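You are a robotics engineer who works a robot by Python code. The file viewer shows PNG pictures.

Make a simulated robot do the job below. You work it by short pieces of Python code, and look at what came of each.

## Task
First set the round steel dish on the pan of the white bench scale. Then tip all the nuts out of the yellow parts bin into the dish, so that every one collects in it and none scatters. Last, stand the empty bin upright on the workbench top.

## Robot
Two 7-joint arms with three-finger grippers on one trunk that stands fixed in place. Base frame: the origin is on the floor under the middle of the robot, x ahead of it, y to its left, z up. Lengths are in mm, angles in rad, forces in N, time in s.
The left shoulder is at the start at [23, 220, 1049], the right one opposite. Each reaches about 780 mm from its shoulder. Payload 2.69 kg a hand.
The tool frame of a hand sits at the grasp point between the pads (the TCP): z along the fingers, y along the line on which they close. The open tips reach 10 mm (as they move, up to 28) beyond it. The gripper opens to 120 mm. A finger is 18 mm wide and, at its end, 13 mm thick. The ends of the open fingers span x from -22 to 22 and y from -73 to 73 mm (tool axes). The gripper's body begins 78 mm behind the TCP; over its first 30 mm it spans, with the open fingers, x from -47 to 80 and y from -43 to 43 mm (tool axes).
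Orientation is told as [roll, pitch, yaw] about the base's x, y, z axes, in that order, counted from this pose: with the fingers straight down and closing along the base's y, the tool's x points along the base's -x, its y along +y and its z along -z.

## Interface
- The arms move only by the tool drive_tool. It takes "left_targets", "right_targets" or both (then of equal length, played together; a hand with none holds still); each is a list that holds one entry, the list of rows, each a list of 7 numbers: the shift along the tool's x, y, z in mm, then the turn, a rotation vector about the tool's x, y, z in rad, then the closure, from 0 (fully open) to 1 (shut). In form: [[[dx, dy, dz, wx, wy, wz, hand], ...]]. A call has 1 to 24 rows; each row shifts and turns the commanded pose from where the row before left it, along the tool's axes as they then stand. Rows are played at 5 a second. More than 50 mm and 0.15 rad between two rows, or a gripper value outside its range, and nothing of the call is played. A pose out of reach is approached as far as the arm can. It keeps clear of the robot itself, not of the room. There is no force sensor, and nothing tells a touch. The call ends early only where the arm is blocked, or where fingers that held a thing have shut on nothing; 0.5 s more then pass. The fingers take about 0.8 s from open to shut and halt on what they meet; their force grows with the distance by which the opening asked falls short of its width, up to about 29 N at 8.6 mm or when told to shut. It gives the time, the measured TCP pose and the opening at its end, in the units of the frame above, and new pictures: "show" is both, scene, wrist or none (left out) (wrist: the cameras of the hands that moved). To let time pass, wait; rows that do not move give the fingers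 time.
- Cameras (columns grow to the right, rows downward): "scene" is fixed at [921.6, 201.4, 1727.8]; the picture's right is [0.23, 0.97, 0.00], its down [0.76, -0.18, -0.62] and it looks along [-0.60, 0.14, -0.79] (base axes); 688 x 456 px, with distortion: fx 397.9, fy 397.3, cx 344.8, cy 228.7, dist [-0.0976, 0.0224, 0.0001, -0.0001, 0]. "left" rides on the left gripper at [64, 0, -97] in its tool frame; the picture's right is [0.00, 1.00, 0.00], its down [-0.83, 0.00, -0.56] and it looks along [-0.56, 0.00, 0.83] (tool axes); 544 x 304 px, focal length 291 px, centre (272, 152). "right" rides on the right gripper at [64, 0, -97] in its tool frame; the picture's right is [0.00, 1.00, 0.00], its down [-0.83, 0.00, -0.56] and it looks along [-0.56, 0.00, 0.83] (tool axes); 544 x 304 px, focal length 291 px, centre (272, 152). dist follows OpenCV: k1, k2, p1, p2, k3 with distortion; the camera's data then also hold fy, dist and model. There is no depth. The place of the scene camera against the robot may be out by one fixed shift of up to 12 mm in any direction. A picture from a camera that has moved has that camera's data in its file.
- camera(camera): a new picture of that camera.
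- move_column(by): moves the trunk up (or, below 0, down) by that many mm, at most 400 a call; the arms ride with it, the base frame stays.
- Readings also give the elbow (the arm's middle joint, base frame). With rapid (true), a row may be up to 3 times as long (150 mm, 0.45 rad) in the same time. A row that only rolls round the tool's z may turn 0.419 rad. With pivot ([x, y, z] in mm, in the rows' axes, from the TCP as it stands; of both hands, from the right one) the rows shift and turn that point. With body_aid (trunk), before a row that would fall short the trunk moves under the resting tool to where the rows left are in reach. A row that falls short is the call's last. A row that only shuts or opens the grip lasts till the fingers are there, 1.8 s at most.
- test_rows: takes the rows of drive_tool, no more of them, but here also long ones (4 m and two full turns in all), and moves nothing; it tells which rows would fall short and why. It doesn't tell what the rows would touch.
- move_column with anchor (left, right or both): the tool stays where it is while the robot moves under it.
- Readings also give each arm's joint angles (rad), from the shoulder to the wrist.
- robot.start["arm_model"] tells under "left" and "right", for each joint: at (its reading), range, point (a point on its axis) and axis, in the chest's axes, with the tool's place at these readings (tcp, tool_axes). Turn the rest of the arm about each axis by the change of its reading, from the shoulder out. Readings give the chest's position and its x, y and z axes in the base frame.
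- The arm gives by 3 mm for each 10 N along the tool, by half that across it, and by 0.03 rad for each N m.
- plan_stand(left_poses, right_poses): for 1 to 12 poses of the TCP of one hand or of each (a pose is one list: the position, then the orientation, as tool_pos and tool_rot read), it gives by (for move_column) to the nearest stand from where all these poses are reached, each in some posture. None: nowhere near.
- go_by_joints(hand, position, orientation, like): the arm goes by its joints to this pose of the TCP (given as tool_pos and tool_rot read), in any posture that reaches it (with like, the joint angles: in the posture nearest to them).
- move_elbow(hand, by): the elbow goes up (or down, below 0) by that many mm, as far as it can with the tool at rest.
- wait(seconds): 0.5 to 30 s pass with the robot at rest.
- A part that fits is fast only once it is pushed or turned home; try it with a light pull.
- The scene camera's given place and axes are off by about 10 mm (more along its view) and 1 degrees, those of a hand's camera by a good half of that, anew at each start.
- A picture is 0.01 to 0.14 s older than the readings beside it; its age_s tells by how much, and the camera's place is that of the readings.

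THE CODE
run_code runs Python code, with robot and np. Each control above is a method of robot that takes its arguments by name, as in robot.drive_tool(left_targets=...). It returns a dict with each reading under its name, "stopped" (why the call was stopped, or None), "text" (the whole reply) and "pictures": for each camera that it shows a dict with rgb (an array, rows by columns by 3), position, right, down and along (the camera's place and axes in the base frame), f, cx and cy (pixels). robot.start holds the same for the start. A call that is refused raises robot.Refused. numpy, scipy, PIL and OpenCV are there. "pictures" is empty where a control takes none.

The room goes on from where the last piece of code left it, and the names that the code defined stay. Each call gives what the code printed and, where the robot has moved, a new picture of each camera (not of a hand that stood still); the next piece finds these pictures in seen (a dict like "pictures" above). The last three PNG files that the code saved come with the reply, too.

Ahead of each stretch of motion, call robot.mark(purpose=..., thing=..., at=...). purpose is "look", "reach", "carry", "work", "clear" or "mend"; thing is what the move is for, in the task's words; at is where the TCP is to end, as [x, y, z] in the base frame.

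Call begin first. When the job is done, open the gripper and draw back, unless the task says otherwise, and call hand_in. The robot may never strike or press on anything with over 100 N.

Request:
begin()

```text
The code runs in /workdir/runs/start0.
clock: 0.0
left_tool_pos: [257.7, 394.5, 1224.3]
left_tool_rot: [0.0, 0.0, -0.001]
left_grip_width: 119.7
left_joint angles: [2.96, -0.218, -1.412, 1.225, 0.52, -2.0, -1.162]
left_elbow: [152.5, 188.0, 1311.5]
right_tool_pos: [281.4, 10.5, 1202.5]
right_tool_rot: [0.0, -0.001, 0.001]
right_grip_width: 119.9
right_joint angles: [2.96, 0.021, 1.271, 1.079, -0.452, -1.911, 1.08]
right_elbow: [154.9, -201.1, 1308.5]
trunk travel left (down, up): [-411.0, 27.0]
chest position: [4.8, 0.3, 1053.9]
chest axes: [[0.9672, 0.0, -0.2541], [0.0, 1.0, 0.0], [0.2541, 0.0, 0.9672]]
at 0 s; pictures: scene, right, left
```

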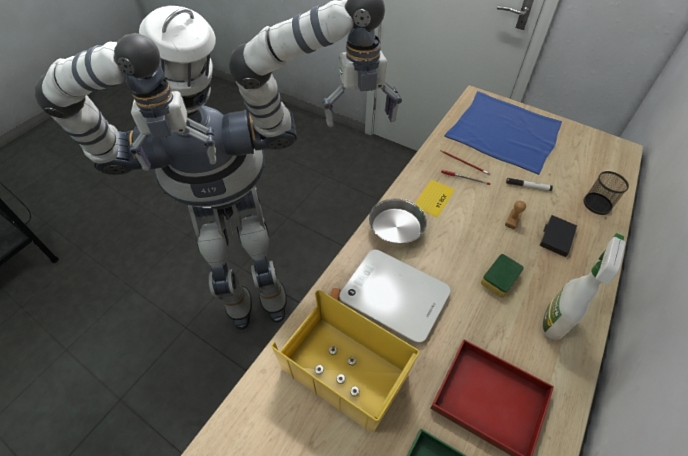

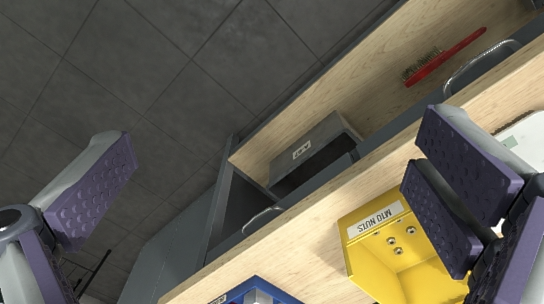

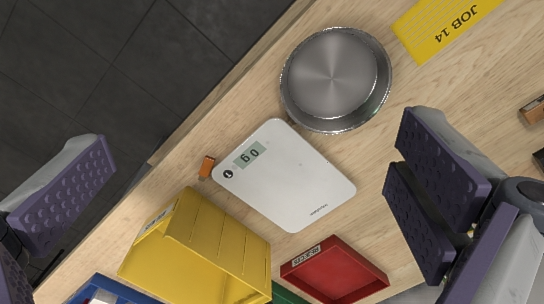

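```python
import cv2, json
from PIL import Image
s=robot.start
print({k:v for k,v in s.items() if k not in('pictures',)})
for k,p in s['pictures'].items():
    print(k,{a:b for a,b in p.items() if a!='rgb'})
def save(p,name,box=None,sc=2):
    im=Image.fromarray(p['rgb'] if isinstance(p,dict) else p)
    if box: im=im.crop(box)
    im=im.resize((int(im.width*sc),int(im.height*sc)),Image.BICUBIC); im.save(name)
P0=s['pictures']
save(P0['scene'],'a.png',(240,170,520,456),4)
save(P0['left'],'b.png',None,3)
save(P0['right'],'c.png',None,3)
```

```text
{'stopped': None, 'text': 'clock: 0.0\nleft_tool_pos: [257.7, 394.5, 1224.3]\nleft_tool_rot: [0.0, 0.0, -0.001]\nleft_grip_width: 119.7\nleft_joint angles: [2.96, -0.218, -1.412, 1.225, 0.52, -2.0, -1.162]\nleft_elbow: [152.5, 188.0, 1311.5]\nright_tool_pos: [281.4, 10.5, 1202.5]\nright_tool_rot: [0.0, -0.001, 0.001]\nright_grip_width: 119.9\nright_joint angles: [2.96, 0.021, 1.271, 1.079, -0.452, -1.911, 1.08]\nright_elbow: [154.9, -201.1, 1308.5]\ntrunk travel left (down, up): [-411.0, 27.0]\nchest position: [4.8, 0.3, 1053.9]\nchest axes: [[0.9672, 0.0, -0.2541], [0.0, 1.0, 0.0], [0.2541, 0.0, 0.9672]]', 'clock': 0.0, 'left_tool_pos': [257.7, 394.5, 1224.3], 'left_tool_rot': [0.0, 0.0, -0.001], 'left_grip_width': 119.7, 'left_joint angles': [2.96, -0.218, -1.412, 1.225, 0.52, -2.0, -1.162], 'left_elbow': [152.5, 188.0, 1311.5], 'right_tool_pos': [281.4, 10.5, 1202.5], 'right_tool_rot': [0.0, -0.001, 0.001], 'right_grip_width': 119.9, 'right_joint angles': [2.96, 0.021, 1.271, 1.079, -0.452, -1.911, 1.08], 'right_elbow': [154.9, -201.1, 1308.5], 'trunk travel left (down, up)': [-411.0, 27.0], 'chest position': [4.8, 0.3, 1053.9], 'chest axes': [[0.9672, 0.0, -0.2541], [0.0, 1.0, 0.0], [0.2541, 0.0, 0.9672]], 'arm_model': {'left':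 {'at': [2.96008, -0.21799, -1.41127, 1.2254, 0.51924, -2.0005, -1.16221], 'range': [[-1.15192, 2.96706], [-0.40143, 2.56563], [-2.56563, 2.56563], [0.03491, 2.51327], [-2.86234, 2.86234], [-2.00713, 2.00713], [-3.00197, 3.00197]], 'point': [[20.0, 154.2, 0.0], [20.0, 220.2, 0.0], [35.4, 201.3, 83.9], [76.9, 184.5, 284.8], [100.6, 241.3, 351.2], [145.0, 393.7, 441.8], [159.0, 393.7, 388.7]], 'axis': [[0.0, -1.0, 0.0], [-0.9836, 0.0, 0.1806], [-0.1763, 0.2162, -0.9603], [-0.9649, 0.155, 0.2121], [-0.2429, -0.8339, -0.4956], [0.8873, -0.3975, 0.2339], [-0.2552, -0.0007, 0.9669]], 'slides': [False, False, False, False, False, False, False], 'tcp': [201.2, 393.9, 228.7], 'tool_axes': [[-0.9669, 0.0002, -0.2552], [0.0, 1.0, 0.0007], [0.2552, 0.0007, -0.9669]]}, 'right': {'at': [2.96008, 0.02164, 1.2713, 1.07879, -0.45117, -1.91096, 1.08123], 'range': [[-1.15192, 2.96706], [-0.40143, 2.56563], [-2.56563, 2.56563], [0.03491, 2.51327], [-2.86234, 2.86234], [-2.00713, 2.00713], [-3.00197, 3.00197]], 'point': [[20.0, -154.2, 0.0], [20.0, -220.2, 0.0], [35.8, -222.1, 85.9], [80.9, -199.5, 285.4], [111.1, -141.2, 347.8], [174.1, 10.8, 427.4], [188.0, 10.8, 374.2]], 'axis': [[0.0, -1.0, 0.0], [0.9836, 0.0, -0.1806], [0.1806, -0.0216, 0.9833], [-0.9386, 0.2951, 0.1788], [0.3444, 0.8318, 0.4354], [0.8535, -0.4706, 0.2238], [0.2537, 0.0002, -0.9673]], 'slides': [False, False, False, False, False, False, False], 'tcp': [230.0, 10.8, 214.2], 'tool_axes': [[-0.9673, 0.0003, -0.2537], [0.0002, 1.0, 0.0003], [0.2537, 0.0002, -0.9673]]}}}
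scene {'position': array([ 921.6,  201.4, 1727.8]), 'right': array([0.2328, 0.9725, 0.    ]), 'down': array([ 0.7634, -0.1828, -0.6195]), 'along': array([-0.6025,  0.1442, -0.785 ]), 'f': 397.9, 'cx': 344.8, 'cy': 228.7, 'fy': 397.3, 'dist': array([-0.0976,  0.0224,  0.0001, -0.0001,  0.    ]), 'model': 'radial', 'age_s': 0.032}
right {'position': array([ 217.2,   10.2, 1300.1]), 'right': array([-3.5e-03,  1.0e+00, -2.0e-04]), 'down': array([0.8309, 0.003 , 0.5563]), 'along': array([ 0.5563,  0.0017, -0.8309]), 'f': 291.4, 'cx': 272.0, 'cy': 152.0, 'age_s': 0.035}
left {'position': array([ 192. ,  394.5, 1321.8]), 'right': array([6.e-03, 1.e+00, 1.e-04]), 'down': array([ 0.8305, -0.005 ,  0.5571]), 'along': array([ 0.5571, -0.0032, -0.8305]), 'f': 291.4, 'cx': 272.0, 'cy': 152.0, 'age_s': 0.047}
at 0 s; pictures: a.png, b.png, c.png
```

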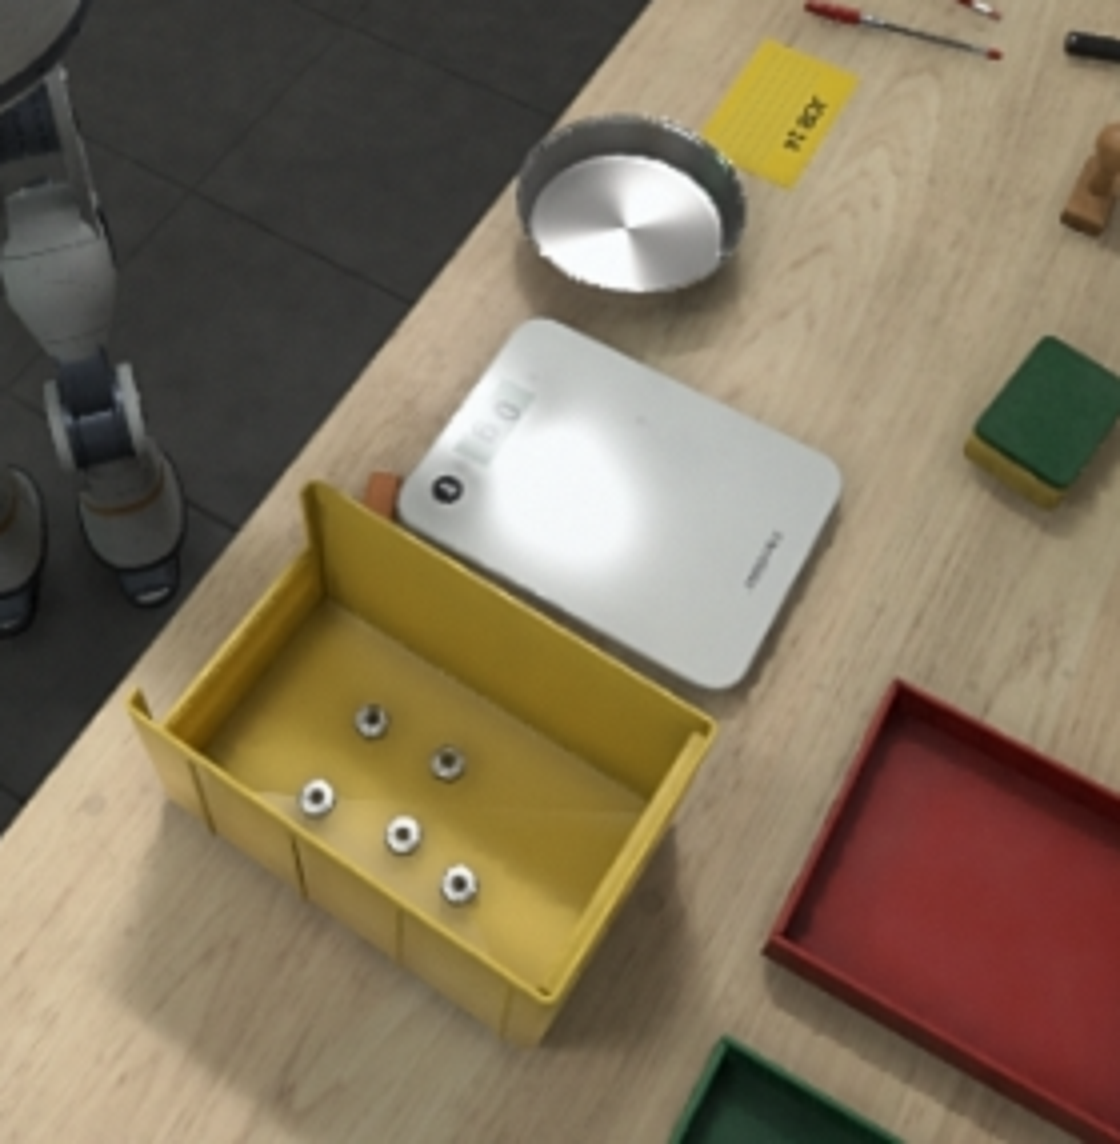

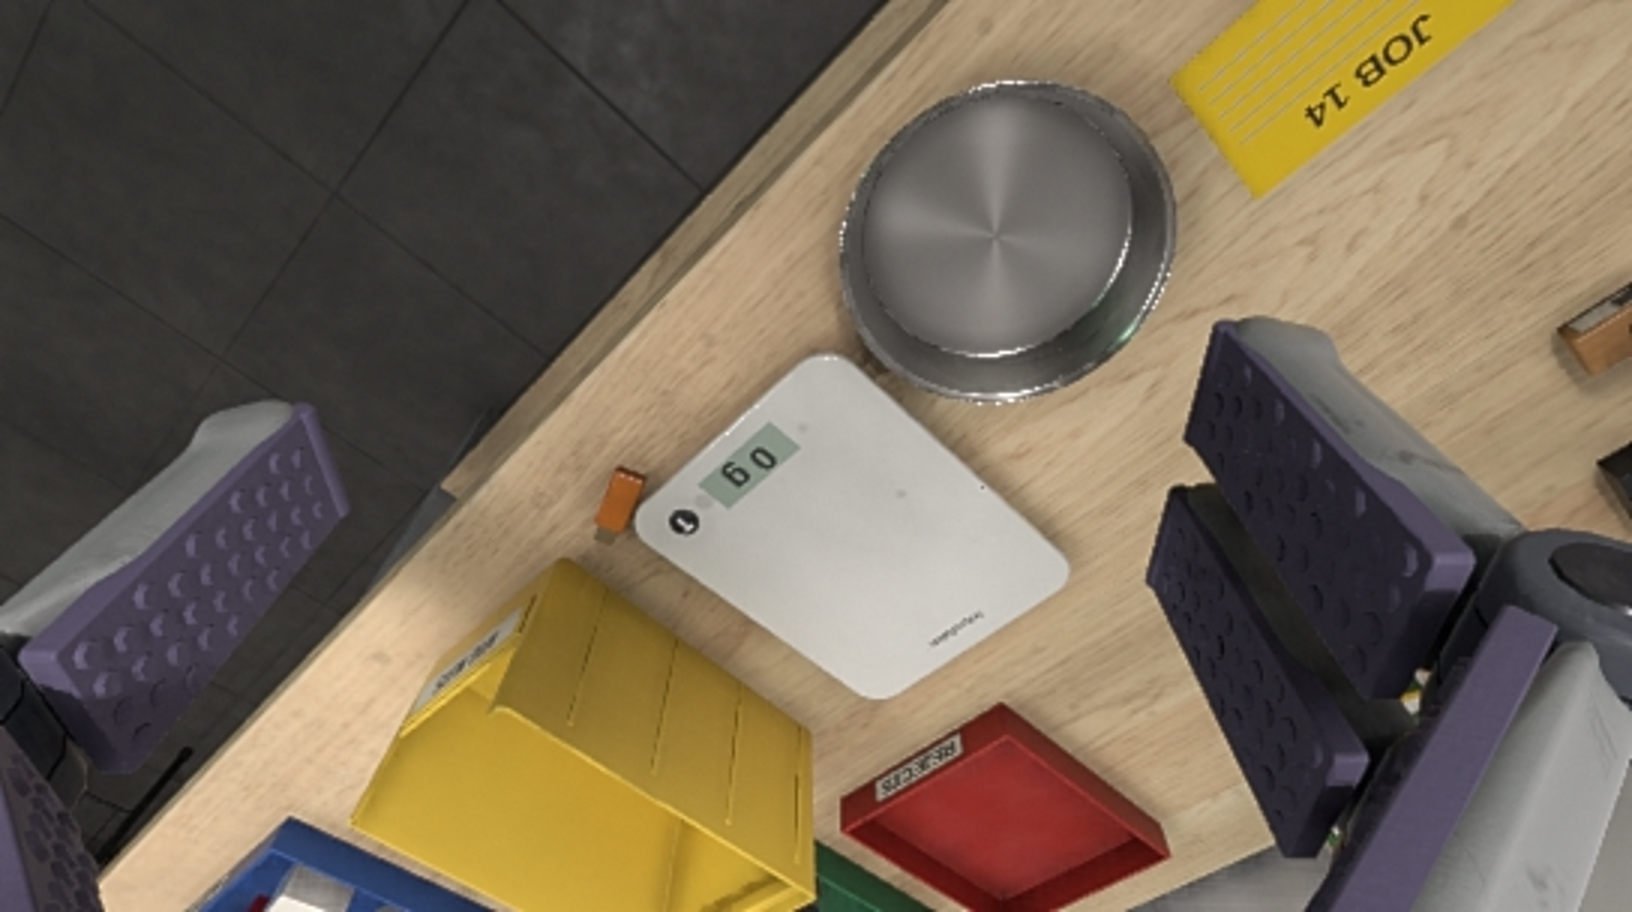

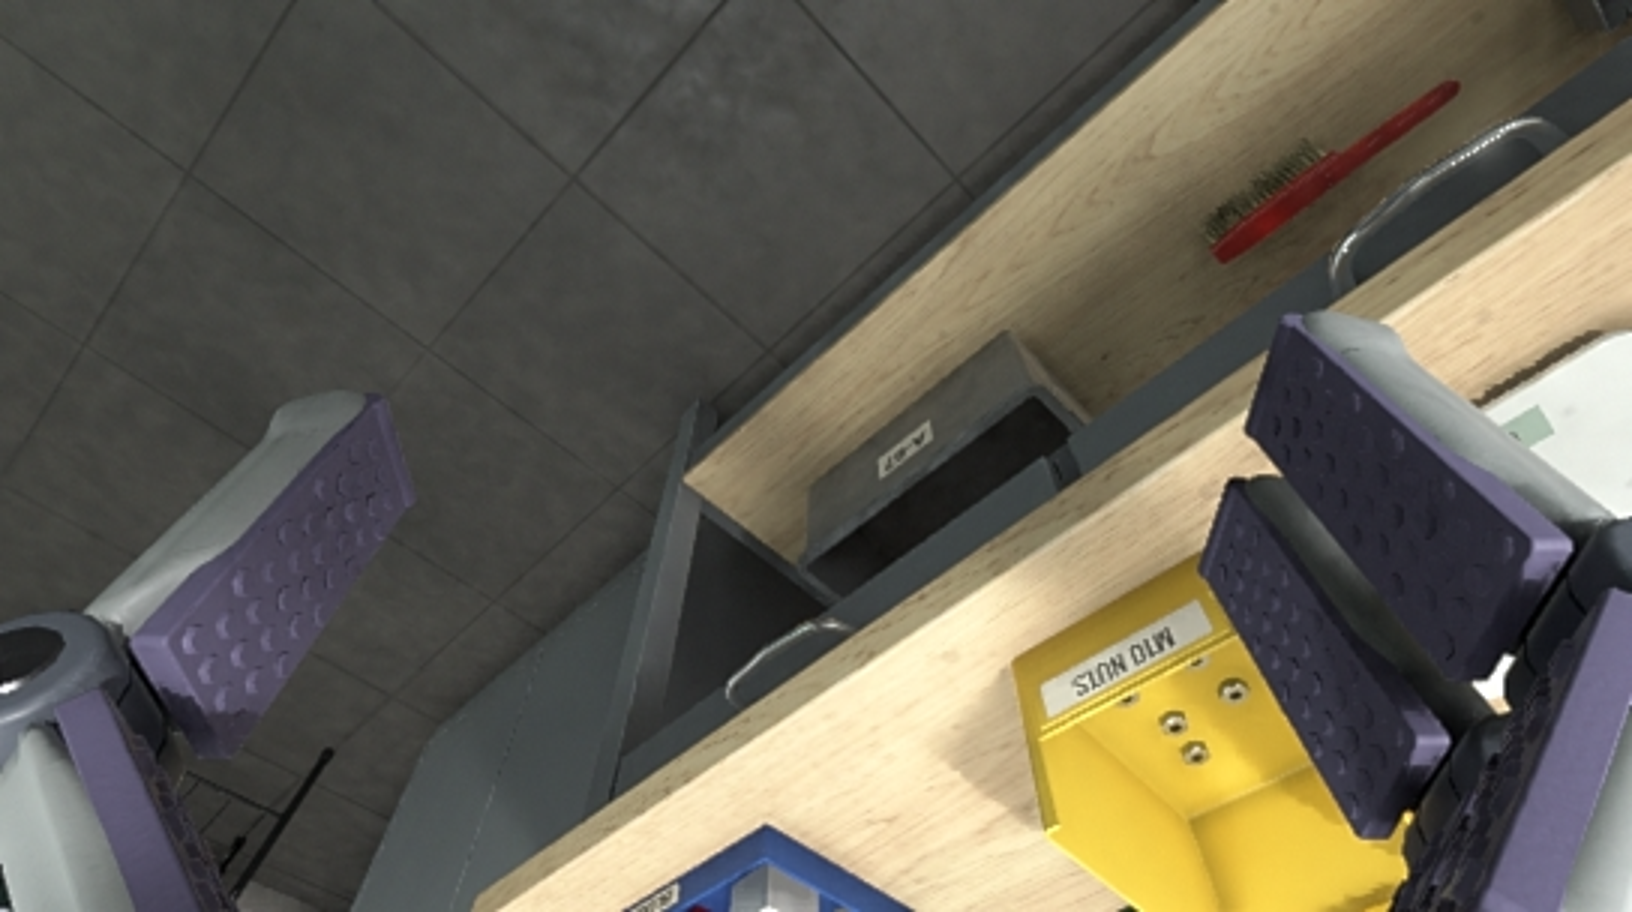

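```python
from scipy.spatial.transform import Rotation as Rot
from scipy.optimize import least_squares
np.set_printoptions(precision=1,suppress=True)
def Kd(p):
    K=np.array([[p['f'],0,p['cx']],[0,p.get('fy',p['f']),p['cy']],[0,0,1.]])
    return K,np.array(p.get('dist',np.zeros(5)),float)
def camR(p): return np.array([p['right'],p['down'],p['along']]).T
def ray(p,uv):
    K,d=Kd(p)
    n=cv2.undistortPoints(np.array([[uv]],float),K,d)[0,0]
    v=camR(p)@np.array([n[0],n[1],1]); return np.array(p['position'],float),v/np.linalg.norm(v)
def proj(p,X):
    K,d=Kd(p); X=np.atleast_2d(np.array(X,float))
    Xc=(X-p['position'])@camR(p)
    return cv2.projectPoints(Xc,np.zeros(3),np.zeros(3),K,d)[0][:,0]
def onz(p,uv,z):
    o,v=ray(p,uv); return o+v*(z-o[2])/v[2]
def tri(obs):
    A=np.zeros((3,3));b=np.zeros(3);rs=[ray(p,uv) for p,uv in obs]
    for o,v in rs:
        M=np.eye(3)-np.outer(v,v);A+=M;b+=M@o
    X=np.linalg.solve(A,b)
    return X,[round(float(np.linalg.norm(np.cross(X-o,v))),1) for o,v in rs]
S=lambda x,y:(240+x/4-.5,170+y/4-.5)
H=lambda x,y:(x/3-.5,y/3-.5)
C={'button':dict(scene=S(447,489),left=H(684,522)),
'dishc':dict(scene=S(628,230),left=H(995,237)),
'card':dict(scene=S(790,188),left=H(1256,199)),
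'red1':dict(scene=S(897,680),left=H(1002,704)),
'red2':dict(scene=S(768,945),left=H(841,800)),
'binBL':dict(scene=S(717,724),left=H(812,893)),
'binFL':dict(scene=S(315,482),left=H(497,708)),
'binFR':dict(scene=S(133,703),left=H(354,823),right=H(1050,832)),
'spot':dict(scene=S(641,421),left=H(900,493)),
'nut1':dict(scene=S(448,763),right=H(1234,690)),
'nut2':dict(scene=S(402,835),right=H(1173,723)),
'nut3':dict(scene=S(459,884),right=H(1195,753)),
}
for k,o in C.items():
    print(k,*tri([(P0[c],uv) for c,uv in o.items()]))
save(P0['scene'],'a.png',(260,275,440,440),7)
save(P0['left'],'b.png',(100,170,290,304),7)
save(P0['right'],'c.png',(310,170,500,304),7)
```

```text
button [493.8 318.4 936. ] [0.3, 0.3]
dishc [333.6 477.4 928.4] [1.4, 1.4]
card [319.  597.2 920.3] [0.9, 0.9]
red1 [658.9 520.1 926.9] [4.4, 4.4]
red2 [769.  409.9 922. ] [1.2, 1.2]
binBL [ 693.9  390.4 1036.6] [2.2, 2.2]
binFL [ 528.7  239.2 1037.2] [2.2, 2.2]
binFR [ 624.4  135.4 1034.8] [3.6, 1.9, 4.8]
spot [475.9 439.  934.4] [0.9, 0.9]
nut1 [645.  278.7 922.9] [3.8, 3.8]
nut2 [675.8 247.  923.5] [3.9, 3.9]
nut3 [706.2 268.8 923.5] [3.9, 3.9]
at 0 s; pictures: a.png, b.png, c.png
```

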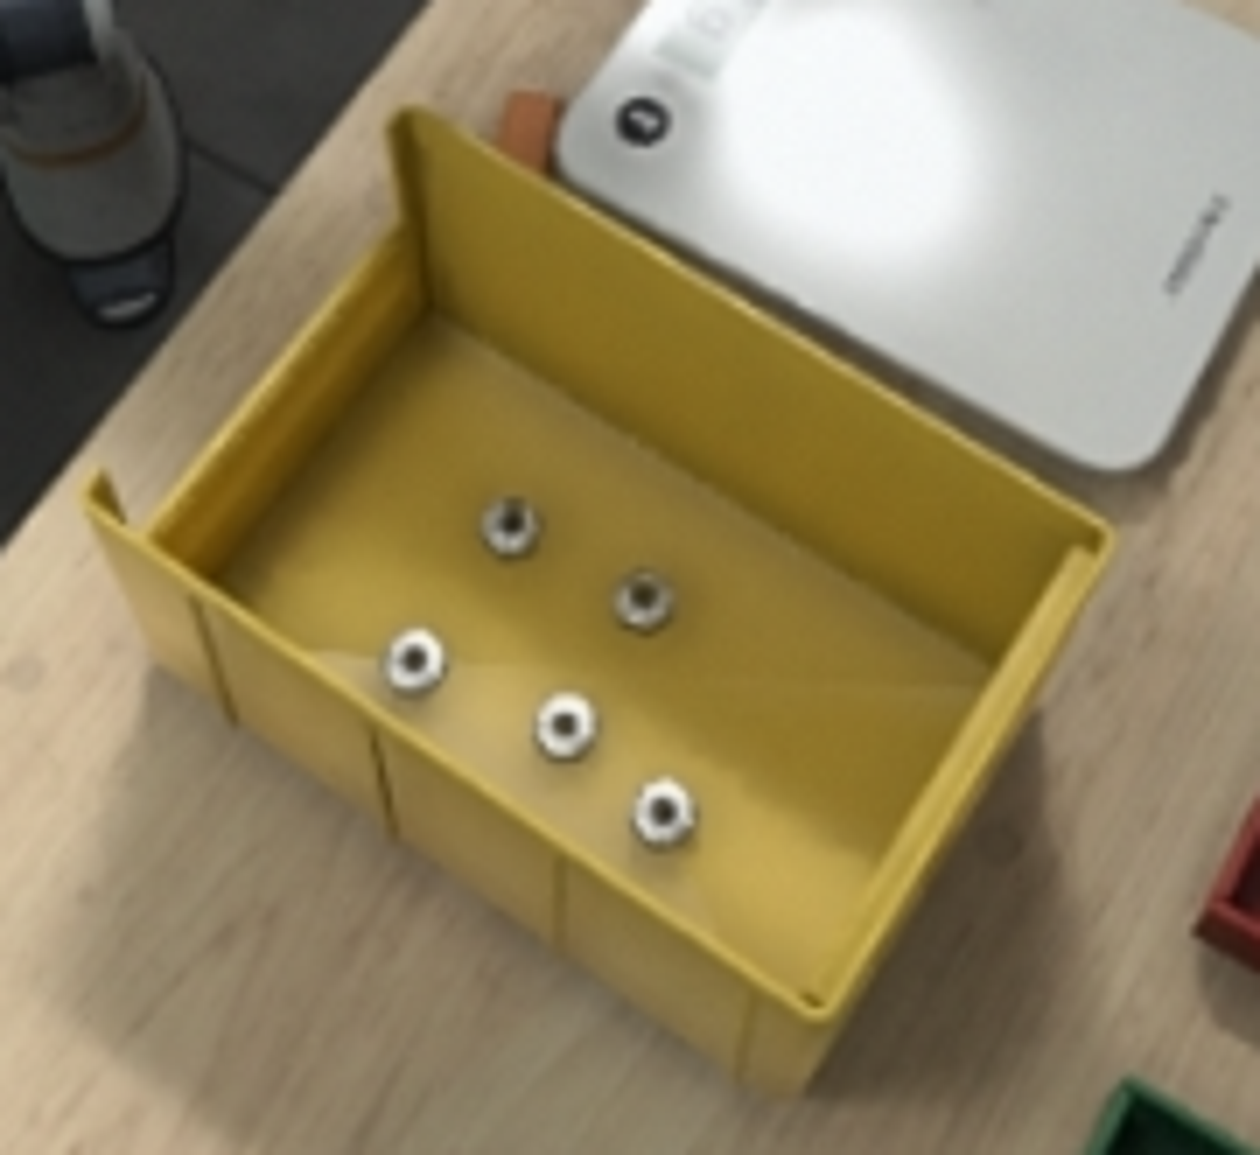

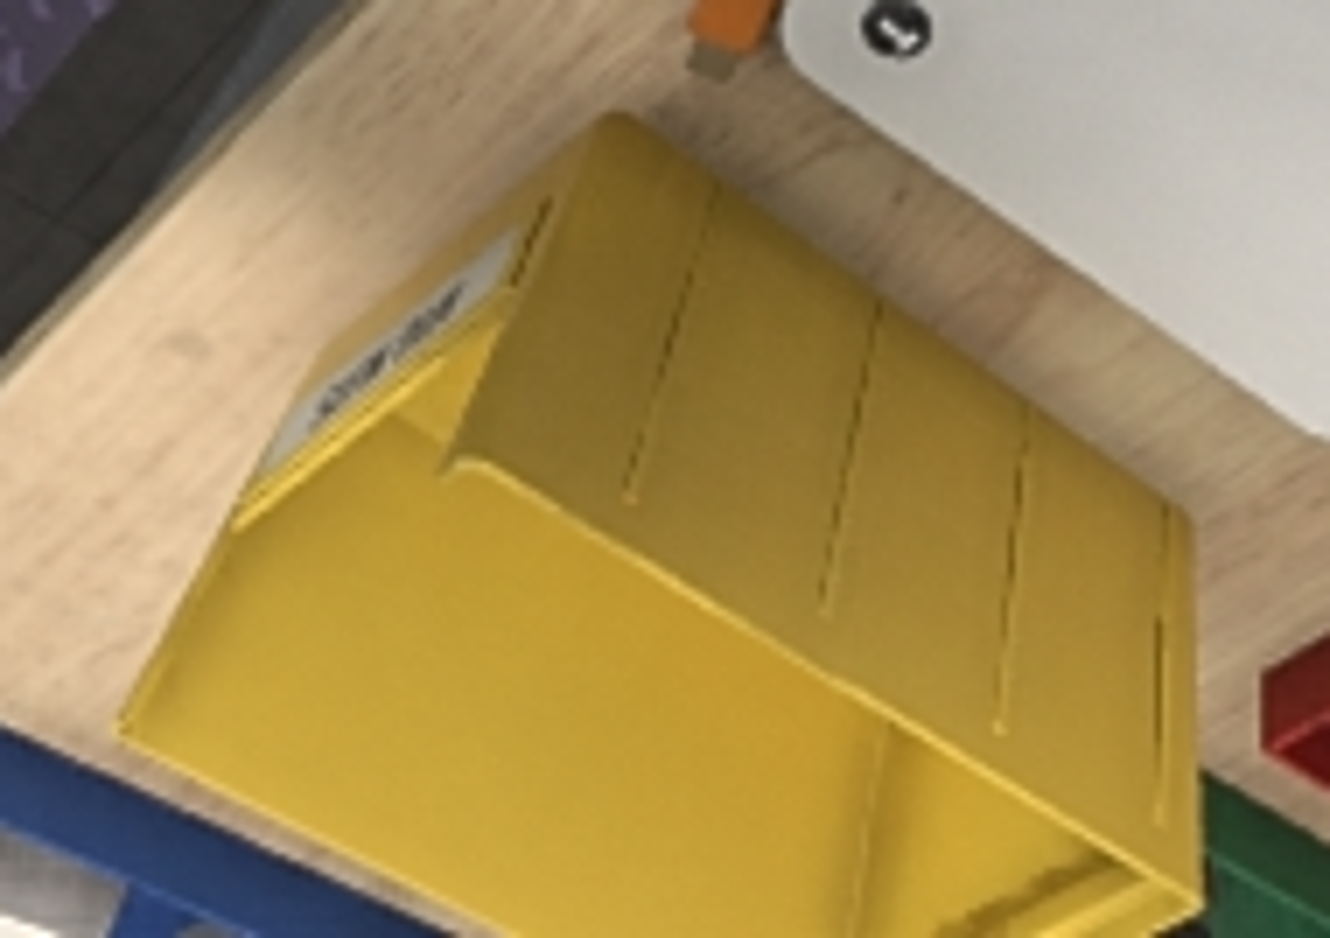

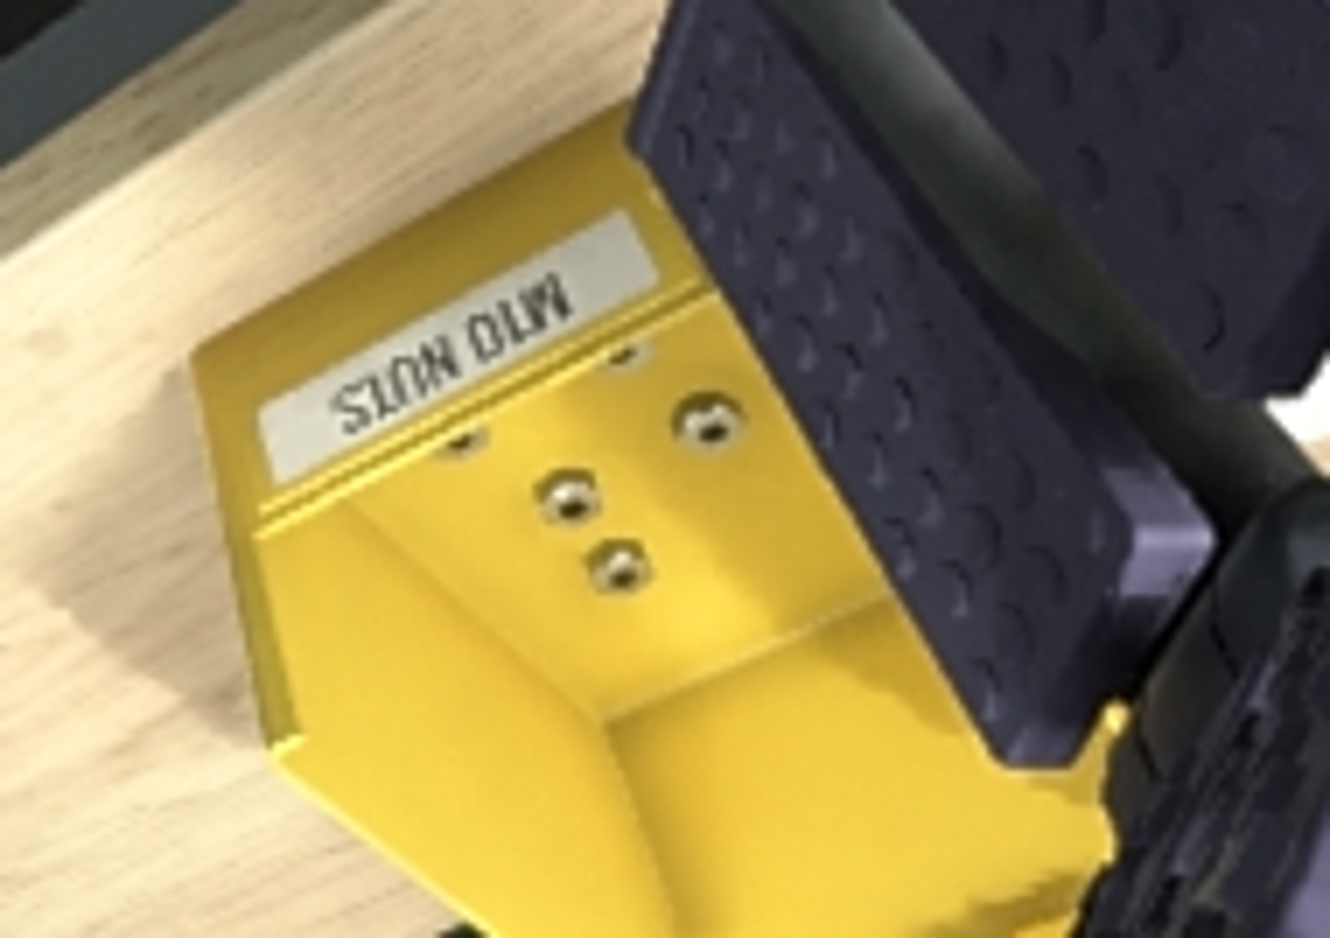

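```python
save(P0['scene'],'a.png',(310,40,420,140),10)
save(P0['scene'],'b.png',(355,170,475,260),10)
save(P0['left'],'c.png',(265,10,425,145),8)
```

```text
at 0 s; pictures: a.png, b.png, c.png
```

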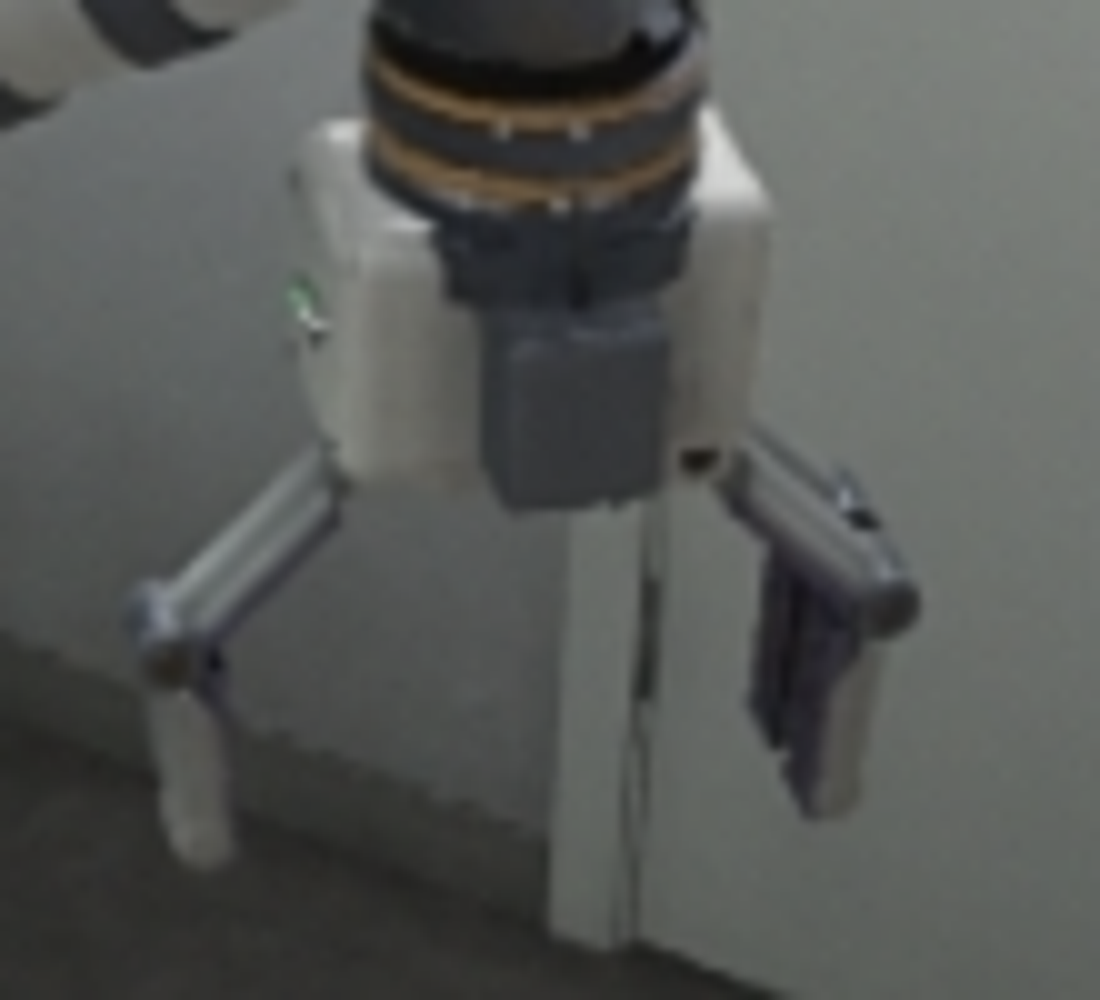

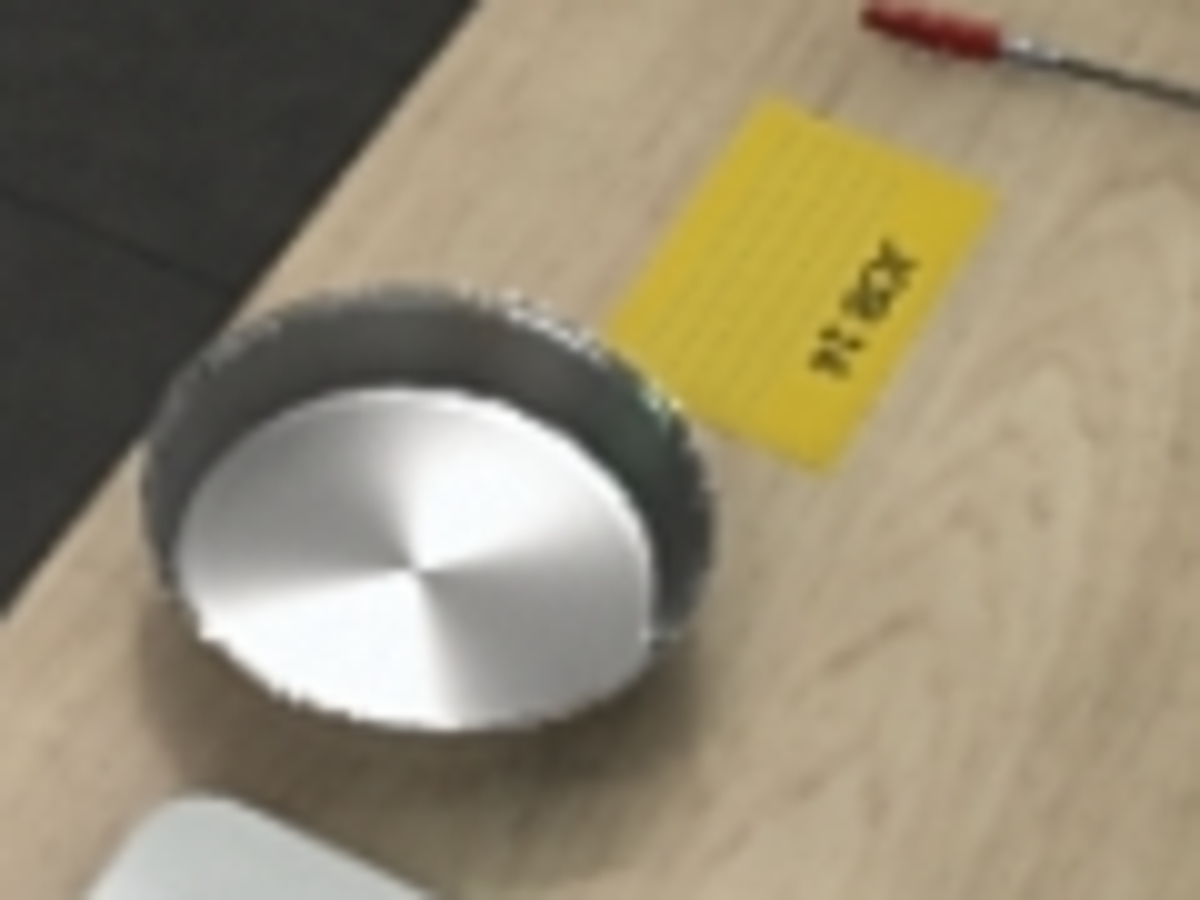

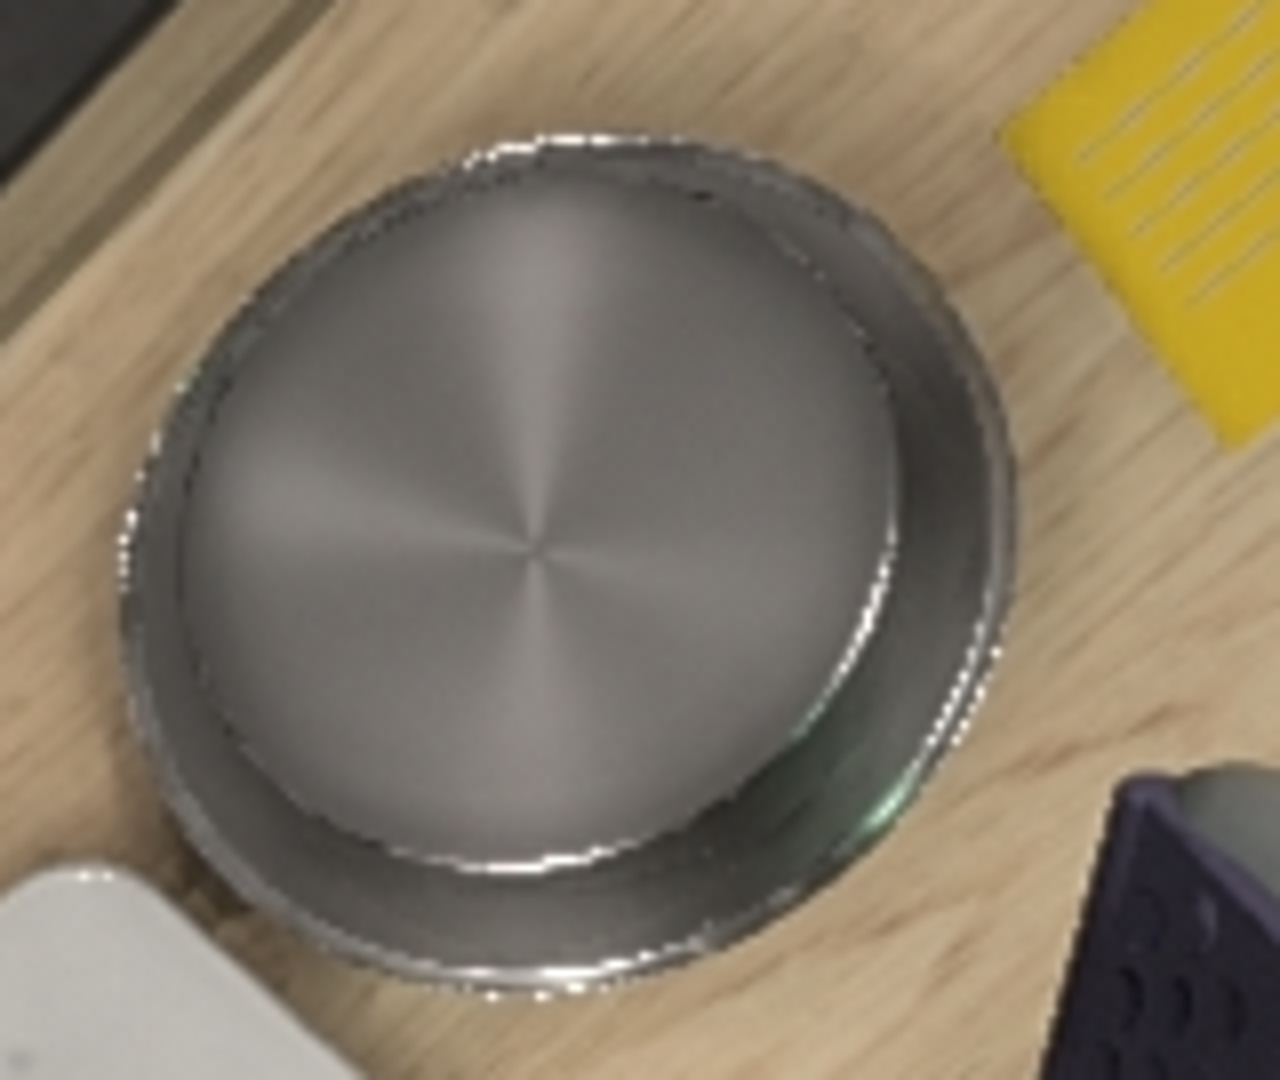

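```python
R0=np.diag([-1.,1,-1])
def rpy2R(r): return Rot.from_euler('xyz',r).as_matrix()@R0
def R2rpy(R): return Rot.from_matrix(R@R0.T).as_euler('xyz')
def pose(r,h='left'): return np.array(r[h+'_tool_pos']),rpy2R(r[h+'_tool_rot'])
a_=np.arctan2(.5567,.8307)
Rm=np.array([[0,1,0],[-np.cos(a_),0,-np.sin(a_)],[-np.sin(a_),0,np.cos(a_)]]).T; tm=np.array([64,0,-97.4])
views={'S0':('scene',P0['scene'],None),'L0':('left',P0['left'],pose(s,'left')),'R0':('right',P0['right'],pose(s,'right'))}
cal=np.zeros(18)
def cam(v,c=None):
    c=cal if c is None else c
    k,p,T=views[v] if isinstance(v,str) else v
    q=dict(p); i={'scene':0,'left':6,'right':12}[k]
    dR=Rot.from_rotvec(c[i+3:i+6]).as_matrix()
    if k=='scene':
        R=Rot.from_matrix(camR(P0['scene'])).as_matrix()@dR; o=P0['scene']['position']+c[:3]
    else:
        R=T[1]@Rm@dR; o=T[0]+T[1]@(tm+c[i:i+3])
    q.update(position=o,right=R[:,0],down=R[:,1],along=R[:,2]); return q
def CR(x0,y0,sc): return lambda x,y:(x0+x/sc-.5,y0+y/sc-.5)
Sd=CR(355,170,10);Ld=CR(265,10,8);Sb=CR(260,275,7);Lb=CR(100,170,7);Rb=CR(310,170,7);Sf=CR(310,40,10)
pts={'button':dict(S0=Sb(643,121),L0=Lb(896,28)),
'dishc':dict(S0=Sd(419,573),L0=Ld(535,551)),
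'card':dict(S0=Sd(826,476),L0=Ld(1231,453)),
'red1':dict(S0=S(897,680),L0=H(1008,737)),
'red2':dict(S0=S(768,940),L0=H(842,830)),
'binBL':dict(S0=Sb(1115,537),L0=Lb(1201,903)),
'binFL':dict(S0=Sb(410,106),L0=Lb(470,458)),
'binFR':dict(S0=Sb(84,497),L0=Lb(120,735),R0=Rb(270,755)),
'spot':dict(S0=S(641,421),L0=H(900,493)),
'stain':dict(S0=Sb(22,672),L0=Lb(186,345)),
'nut1':dict(S0=Sb(643,598),R0=Rb(709,427)),
'nut2':dict(S0=Sb(565,724),R0=Rb(570,502)),
'nut3':dict(S0=Sb(664,811),R0=Rb(621,572)),
}
planes=[['card','stain'],['button','spot'],['red1','red2'],['binBL','binFL','binFR'],['nut1','nut2','nut3']]
offs=[('dishc','card',1.5,1.5),('nut2','stain',11.5,1.5)]
tipx=[(9,-60),(-9,-60),(22,60),(4,60),(-4,60),(-22,60)]
tips={'L0':[H(*t) for t in[(307,404),(349,513),(1220,323),(1186,440),(1172,490),(1147,581)]],
'R0':[H(*t) for t in[(381,394),(416,500),(1284,316),(1246,433),(1228,482),(1199,573)]]}
TL=pose(s,'left')
known=[('S0',TL[0]+TL[1]@np.array([-7,-66,10]),Sf(205,868),1.),('S0',TL[0]+TL[1]@np.array([-20,66,10]),Sf(832,818),1.)]
def BA(show=True):
    global cal,X3
    names=list(pts)
    x0=np.r_[cal,10,60,np.concatenate([tri([(cam(v),uv) for v,uv in pts[n].items()])[0] for n in names])]
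    def res(x,dbg=False):
        c=x[:18];X=dict(zip(names,x[20:].reshape(-1,3)));cs={v:cam(v,c) for v in views}
        r=[c/np.array([10]*3+[.015]*3+([5]*3+[.012]*3)*2),[(x[18]-10)/1.5,(x[19]-60)/.7]]
        for n in names:
            for v,uv in pts[n].items():
                e=proj(cs[v],X[n])[0]-uv; r.append(e/.5)
                if dbg and np.abs(e).max()>.8: print(n,v,e)
        for pl in planes:
            z=np.array([X[n][2] for n in pl]); r.append((z-z.mean())/.7)
        for a,b,d,sg in offs: r.append([(X[a][2]-X[b][2]-d)/sg])
        for v,t in tips.items():
            T=views[v][2]; e=proj(cs[v],[T[0]+T[1]@np.array([a,np.sign(b)*x[19],x[18]]) for a,b in tipx])-np.array(t); r.append(e.ravel()/1.5)
            if dbg: print(v,e.ravel())
        for v,Xk,uv,sg in known:
            e=proj(cs[v],Xk)[0]-uv; r.append(e/sg)
            if dbg: print('known',e)
        return np.concatenate(r)
    o=least_squares(res,x0,x_scale='jac',loss='soft_l1'); cal=o.x[:18]; X3=dict(zip(names,o.x[20:].reshape(-1,3)))
    sd=np.sqrt(np.diag(np.linalg.inv(o.jac.T@o.jac)))
    if show:
        res(o.x,True)
        for i in (0,6,12): print(cal[i:i+3],np.degrees(cal[i+3:i+6]))
        print(o.x[18:20])
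        for i,n in enumerate(names):
            if n[0]!='_': print(n,X3[n],sd[20+3*i:23+3*i])
BA()
```

```text
dishc S0 [0.1 1.1]
L0 [ 0.5  1.1 -0.1 -0.4 -0.5 -0.7 -0.1  0.3  0.3 -0.7  0.1  0.5]
R0 [ 0.2  0.3 -0.6 -0.   0.1  0.2 -0.4  0.2  0.5 -0.8 -0.3 -0.2]
known [ 0.7 -0.6]
known [ 0.1 -0.1]
[10.1  0.1  5.7] [-0.3 -0.  -0.5]
[ 5.5 11.2  4.2] [-0.1 -0.9 -0.2]
[ 5.8 -0.9  2. ] [-0.3  0.3 -0.5]
[ 8.9 60.2]
button [499.2 321.3 920.9] [3.  2.1 3.5]
dishc [334.  484.3 909.6] [2.3 2.3 5.4]
card [318.6 606.2 904.4] [2.  3.3 3.9]
red1 [672.2 525.5 932.4] [3.8 3.5 3.9]
red2 [781.4 413.5 931.9] [4.6 3.5 3.9]
binBL [ 703.9  397.  1026.7] [4.  2.8 3. ]
binFL [ 534.5  241.5 1026.4] [3.1 1.9 2.8]
binFR [ 633.4  135.4 1027.1] [3.8 2.3 2.9]
spot [479.1 444.8 920.5] [2.7 2.3 3.5]
stain [631.2  99.  904. ] [4.3 3.  3.9]
nut1 [653.  284.5 914.6] [4.  2.8 4. ]
nut2 [684.8 253.4 914.8] [4.2 2.8 4. ]
nut3 [715.8 275.7 914.8] [4.4 2.9 4.1]
at 0 s; pictures: none, as the robot has not moved
```

```python
def fitcirc(obs,x0,fixz=None):
    def res(x):
        z=x[2] if fixz is None else fixz
        return np.array([np.linalg.norm(onz(cam(v),uv,z)[:2]-x[:2])-x[3] for v,uv in obs]+[1e-3*(x[2]-z)])
    o=least_squares(res,x0); return o.x,np.abs(o.fun).max()
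rim=[('L0',Ld(*t)) for t in[(590,131),(750,155),(900,240),(990,370),(1019,520),(1000,660),(930,790),(800,905),(650,975),(500,992),(340,955),(200,850),(130,710),(119,570),(170,405),(280,265),(420,172)]]
rim+=[('S0',Sd(*t)) for t in[(400,284),(520,298),(620,348),(690,425),(718,520),(690,620),(600,698),(450,732),(300,708),(200,640),(141,490),(175,385),(270,310)]]
print(fitcirc(rim,[334,484,945,75]))
fl=[('L0',Ld(*t)) for t in[(700,194),(820,275),(885,400),(893,540),(840,680),(730,795),(500,868),(350,830),(240,745),(183,560),(215,400),(350,230)]]
fl+=[('S0',Sd(*t)) for t in[(400,386),(530,413),(620,490),(654,580),(178,560),(215,465),(300,404)]]
print(fitcirc(fl,[334,484,910,65]))
def line_int(a,b,c,d):
    t=np.linalg.solve(np.array([b-a,c-d]).T,c-a);return a+t[0]*(b-a)
E=[[(650,498),(797,365)],[(858,368),(1058,548)],[(1055,595),(905,690)],[(850,690),(648,545)]]
E=[[onz(cam('L0'),H(*t),920.7)[:2] for t in e] for e in E]
SC=np.array([line_int(*E[i],*E[(i+1)%4]) for i in range(4)]);print(SC,SC.mean(0),[np.linalg.norm(SC[i]-SC[i-1]) for i in range(4)])
print('display',[onz(cam('L0'),H(*t),920.7) for t in[(773,424),(799,449),(726,509),(699,485)]])
print('edge',[onz(cam('S0'),t,904) for t in[(183,455),(275,339),(400,177),(469,86)]])
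print('blue',onz(cam('L0'),H(291,817),980),tri([(cam('L0'),H(291,817)),(cam('R0'),H(767,825))]))
print('binBR',onz(cam('S0'),Sb(820,1022),1027),'usb',onz(cam('L0'),H(620,502),912))
print('spray',onz(cam('S0'),(556,326),904),'sponge',onz(cam('S0'),(503,273),934))
AM=s['arm_model']
def fk(q,h='left',ch=None):
    m=AM[h]; R=np.eye(3);t=np.zeros(3);P=[];A=[]
    for i in range(7):
        p=np.array(m['point'][i]);a=np.array(m['axis'][i]);a=a/np.linalg.norm(a)
        P.append(R@p+t);A.append(R@a)
        Ri=cv2.Rodrigues(a*(q[i]-m['at'][i]))[0]; t=t+R@(p-Ri@p); R=R@Ri
    cp,cR=ch or CH
    return cp+cR@(R@np.array(m['tcp'])+t),cR@R@np.array(m['tool_axes']).T,cp+np.array(P)@cR.T,np.array(A)@cR.T
CH=(np.array(s['chest position']),np.array(s['chest axes']).T)
print(fk(s['left_joint angles']))
```

```text
(array([332.2, 483.4, 943.3,  74.7]), np.float64(2.1602121397723124))
(array([332.1, 483.4, 914.5,  63.1]), np.float64(1.904937584864463))
[[383.1 403. ]
 [538.3 559.1]
 [659.1 436.5]
 [502.1 283.8]] [520.6 420.6] [np.float64(168.43628565747562), np.float64(220.1302449139886), np.float64(172.08026010386433), np.float64(218.99993216838638)]
display [array([433.2, 374.8, 920.7]), array([449.1, 388.4, 920.7]), array([490.2, 346. , 920.7]), array([473.4, 331.9, 920.7])]
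edge [array([762.8, -68.5, 904. ]), array([567.2, 133.4, 904. ]), array([149.3, 554.8, 904. ]), array([-264. ,  967.5,  904. ])]
blue [698.2  54.4 980. ] (array([809.2, -21.6, 907.9]), [1.1, 1.1])
binBR [ 802.3  289.6 1027. ] usb [492.  283.3 912. ]
spray [685.2 759.3 904. ] sponge [539.6 684.1 934. ]
(array([ 257.6,  394.3, 1224.1]), array([[-1., -0.,  0.],
       [-0.,  1.,  0.],
       [-0.,  0., -1.]]), array([[  24.1,  154.5, 1048.8],
       [  24.1,  220.5, 1048.8],
       [  60.4,  201.6, 1126. ],
       [ 151.5,  184.8, 1309.8],
       [ 191.3,  241.6, 1368.1],
       [ 257.2,  394. , 1444.5],
       [ 257.3,  394. , 1389.6]]), array([[ 0. , -1. ,  0. ],
       [-0.9,  0. ,  0.4],
       [-0.4,  0.2, -0.9],
       [-0.9,  0.2,  0.5],
       [-0.4, -0.8, -0.4],
       [ 0.9, -0.4,  0. ],
       [-0. , -0. ,  1. ]]))
at 0 s; pictures: none, as the robot has not moved
```

```python
np.set_printoptions(precision=2,suppress=True,linewidth=160)
rng_=np.array(AM['left']['range'])
def ik(p,R,q0,it=60,cen=0.02):
    q=np.array(q0,float);mid=rng_.mean(1);hw=(rng_[:,1]-rng_[:,0])/2
    for k in range(it):
        t,Rt,P,A=fk(q)
        e=np.r_[(p-t)/300,cv2.Rodrigues(R@Rt.T)[0].ravel()]
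        J=np.r_[np.cross(A,t-P).T/300,A.T]
        Ji=J.T@np.linalg.inv(J@J.T+1e-3*np.eye(6))
        dq=Ji@e+(np.eye(7)-np.linalg.pinv(J)@J)@(-cen*5*((q-mid)/hw)**5)
        q=np.clip(q+dq*min(1,.3/max(1e-9,np.abs(dq).max())),rng_[:,0],rng_[:,1])
    t,Rt,P,A=fk(q)
    return q,np.linalg.norm(p-t)+300*np.linalg.norm(cv2.Rodrigues(R@Rt.T)[0]),P
Rz=lambda a:Rot.from_euler('z',a,degrees=True).as_matrix()
Ry=lambda a:Rot.from_euler('y',a,degrees=True).as_matrix()
Rx=lambda a:Rot.from_euler('x',a,degrees=True).as_matrix()
# bin frame: origin top front-right corner, x to back, y to left, z up
B0=(np.array([633.4,135.4,1027.]),Rz(42.5))
def grasp(x0,beta,flip,d=12): return np.array([x0,143.5,-d]),Ry(-beta)@Rz(180*flip)@R0
rs=np.random.RandomState(0)
def best(p,R,n=8):
    out=[]
    for i in range(n):
        q,e,P=ik(p,R,rs.uniform(rng_[:,0],rng_[:,1]))
        if e<3: out.append((np.minimum(q-rng_[:,0],rng_[:,1]-q).min(),q,P))
    out.sort(key=lambda a:-a[0]);return out
for x0,be in[(80,20),(120,30),(160,40)]:
  for fl_ in(0,1):
    g=grasp(x0,be,fl_)
    q,e,P=ik(B0[0]+B0[1]@g[0],B0[1]@g[1],s['left_joint angles'],150)
    print('GRASP',x0,be,fl_,q,round(e,1),P[3],P[5])
    if fl_==0:
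      for yaw in(20,-10,-45,-70):
        Rb_=Rz(yaw)@Ry(-18)@Rx(125)
        q2,e,P=ik(np.array([528,428,955])+Rb_@g[0],Rb_@g[1],q,150)
        print('   ',yaw,q2,round(e,1),'elbow',P[3],'wrist',P[5])
```

```text
GRASP 80 20 0 [ 2.42 -0.17 -0.66  0.71  0.46 -1.29  0.49] 0.0 [ 277.23  188.41 1192.14] [ 539.98  244.29 1222.12]
    20 [ 1.68 -0.09 -1.47  0.11 -0.73 -1.74  0.18] 37.8 elbow [ 313.25  223.16 1003.68] wrist [579.81 201.63 964.51]
    -10 [ 1.12 -0.4  -2.54  1.35  0.13 -0.75  0.38] 55.7 elbow [248.42 121.54 889.03] wrist [488.73 221.7  961.67]
    -45 [ 0.76 -0.4  -2.57  2.03  1.25  0.15 -0.18] 80.2 elbow [176.53 120.94 819.7 ] wrist [348.1  284.45 949.61]
    -70 [ 2.23 -0.35 -0.79  2.16  0.56  1.96 -0.51] 0.0 elbow [ 290.14  140.66 1141.01] wrist [301.43 342.63 961.75]
GRASP 80 20 1 [ 2.47  0.18  0.4   0.71 -0.69 -1.33 -2.25] 0.0 [ 271.06  262.7  1200.07] [ 539.82  244.36 1222.1 ]
GRASP 120 30 0 [ 2.36 -0.21 -0.82  0.73  0.55 -1.12  0.46] 0.0 [ 283.53  180.34 1178.17] [ 543.79  247.79 1205.9 ]
    20 [ 1.7  -0.07 -1.54  0.13 -0.69 -1.53  0.18] 33.2 elbow [ 314.24  227.87 1011.15] wrist [582.03 214.8  976.95]
    -10 [ 1.17 -0.4  -2.48  1.34 -0.05 -0.56  0.53] 52.5 elbow [256.06 122.71 899.56] wrist [492.39 231.63 972.62]
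    -45 [ 0.85 -0.4  -2.57  1.98  1.13  0.37 -0.1 ] 40.9 elbow [196.03 120.94 833.95] wrist [365.58 281.64 969.9 ]
    -70 [ 2.2  -0.4  -0.87  2.11  0.5   2.01 -0.49] 4.2 elbow [ 289.29  128.37 1131.49] wrist [314.62 345.25 972.2 ]
GRASP 120 30 1 [ 2.45  0.17  0.31  0.73 -0.76 -1.17 -2.22] 0.0 [ 273.79  259.76 1196.34] [ 543.64  247.86 1205.86]
GRASP 160 40 0 [ 2.27 -0.23 -0.97  0.72  0.64 -0.96  0.46] 0.0 [ 291.88  177.63 1158.84] [ 550.08  253.55 1183.87]
    20 [ 1.73 -0.04 -1.55  0.12 -0.72 -1.33  0.18] 29.8 elbow [ 314.78  238.11 1019.67] wrist [583.7  232.84 993.14]
    -10 [ 1.26 -0.4  -2.39  1.31 -0.44 -0.4   0.85] 47.2 elbow [267.36 124.54 917.43] wrist [498.98 244.87 987.63]
    -45 [ 0.93 -0.4  -2.56  1.91  1.06  0.56 -0.05] 11.9 elbow [213.71 121.03 849.32] wrist [384.6  278.15 987.75]
    -70 [ 2.16 -0.4  -0.97  2.05  0.44  2.01 -0.47] 54.0 elbow [ 291.58  128.12 1123.44] wrist [327.63 357.34 984.83]
GRASP 160 40 1 [ 2.42  0.13  0.19  0.72 -0.79 -0.99 -2.17] 0.0 [ 279.67  253.52 1187.53] [ 549.93  253.63 1183.83]
at 0 s; pictures: none, as the robot has not moved
```

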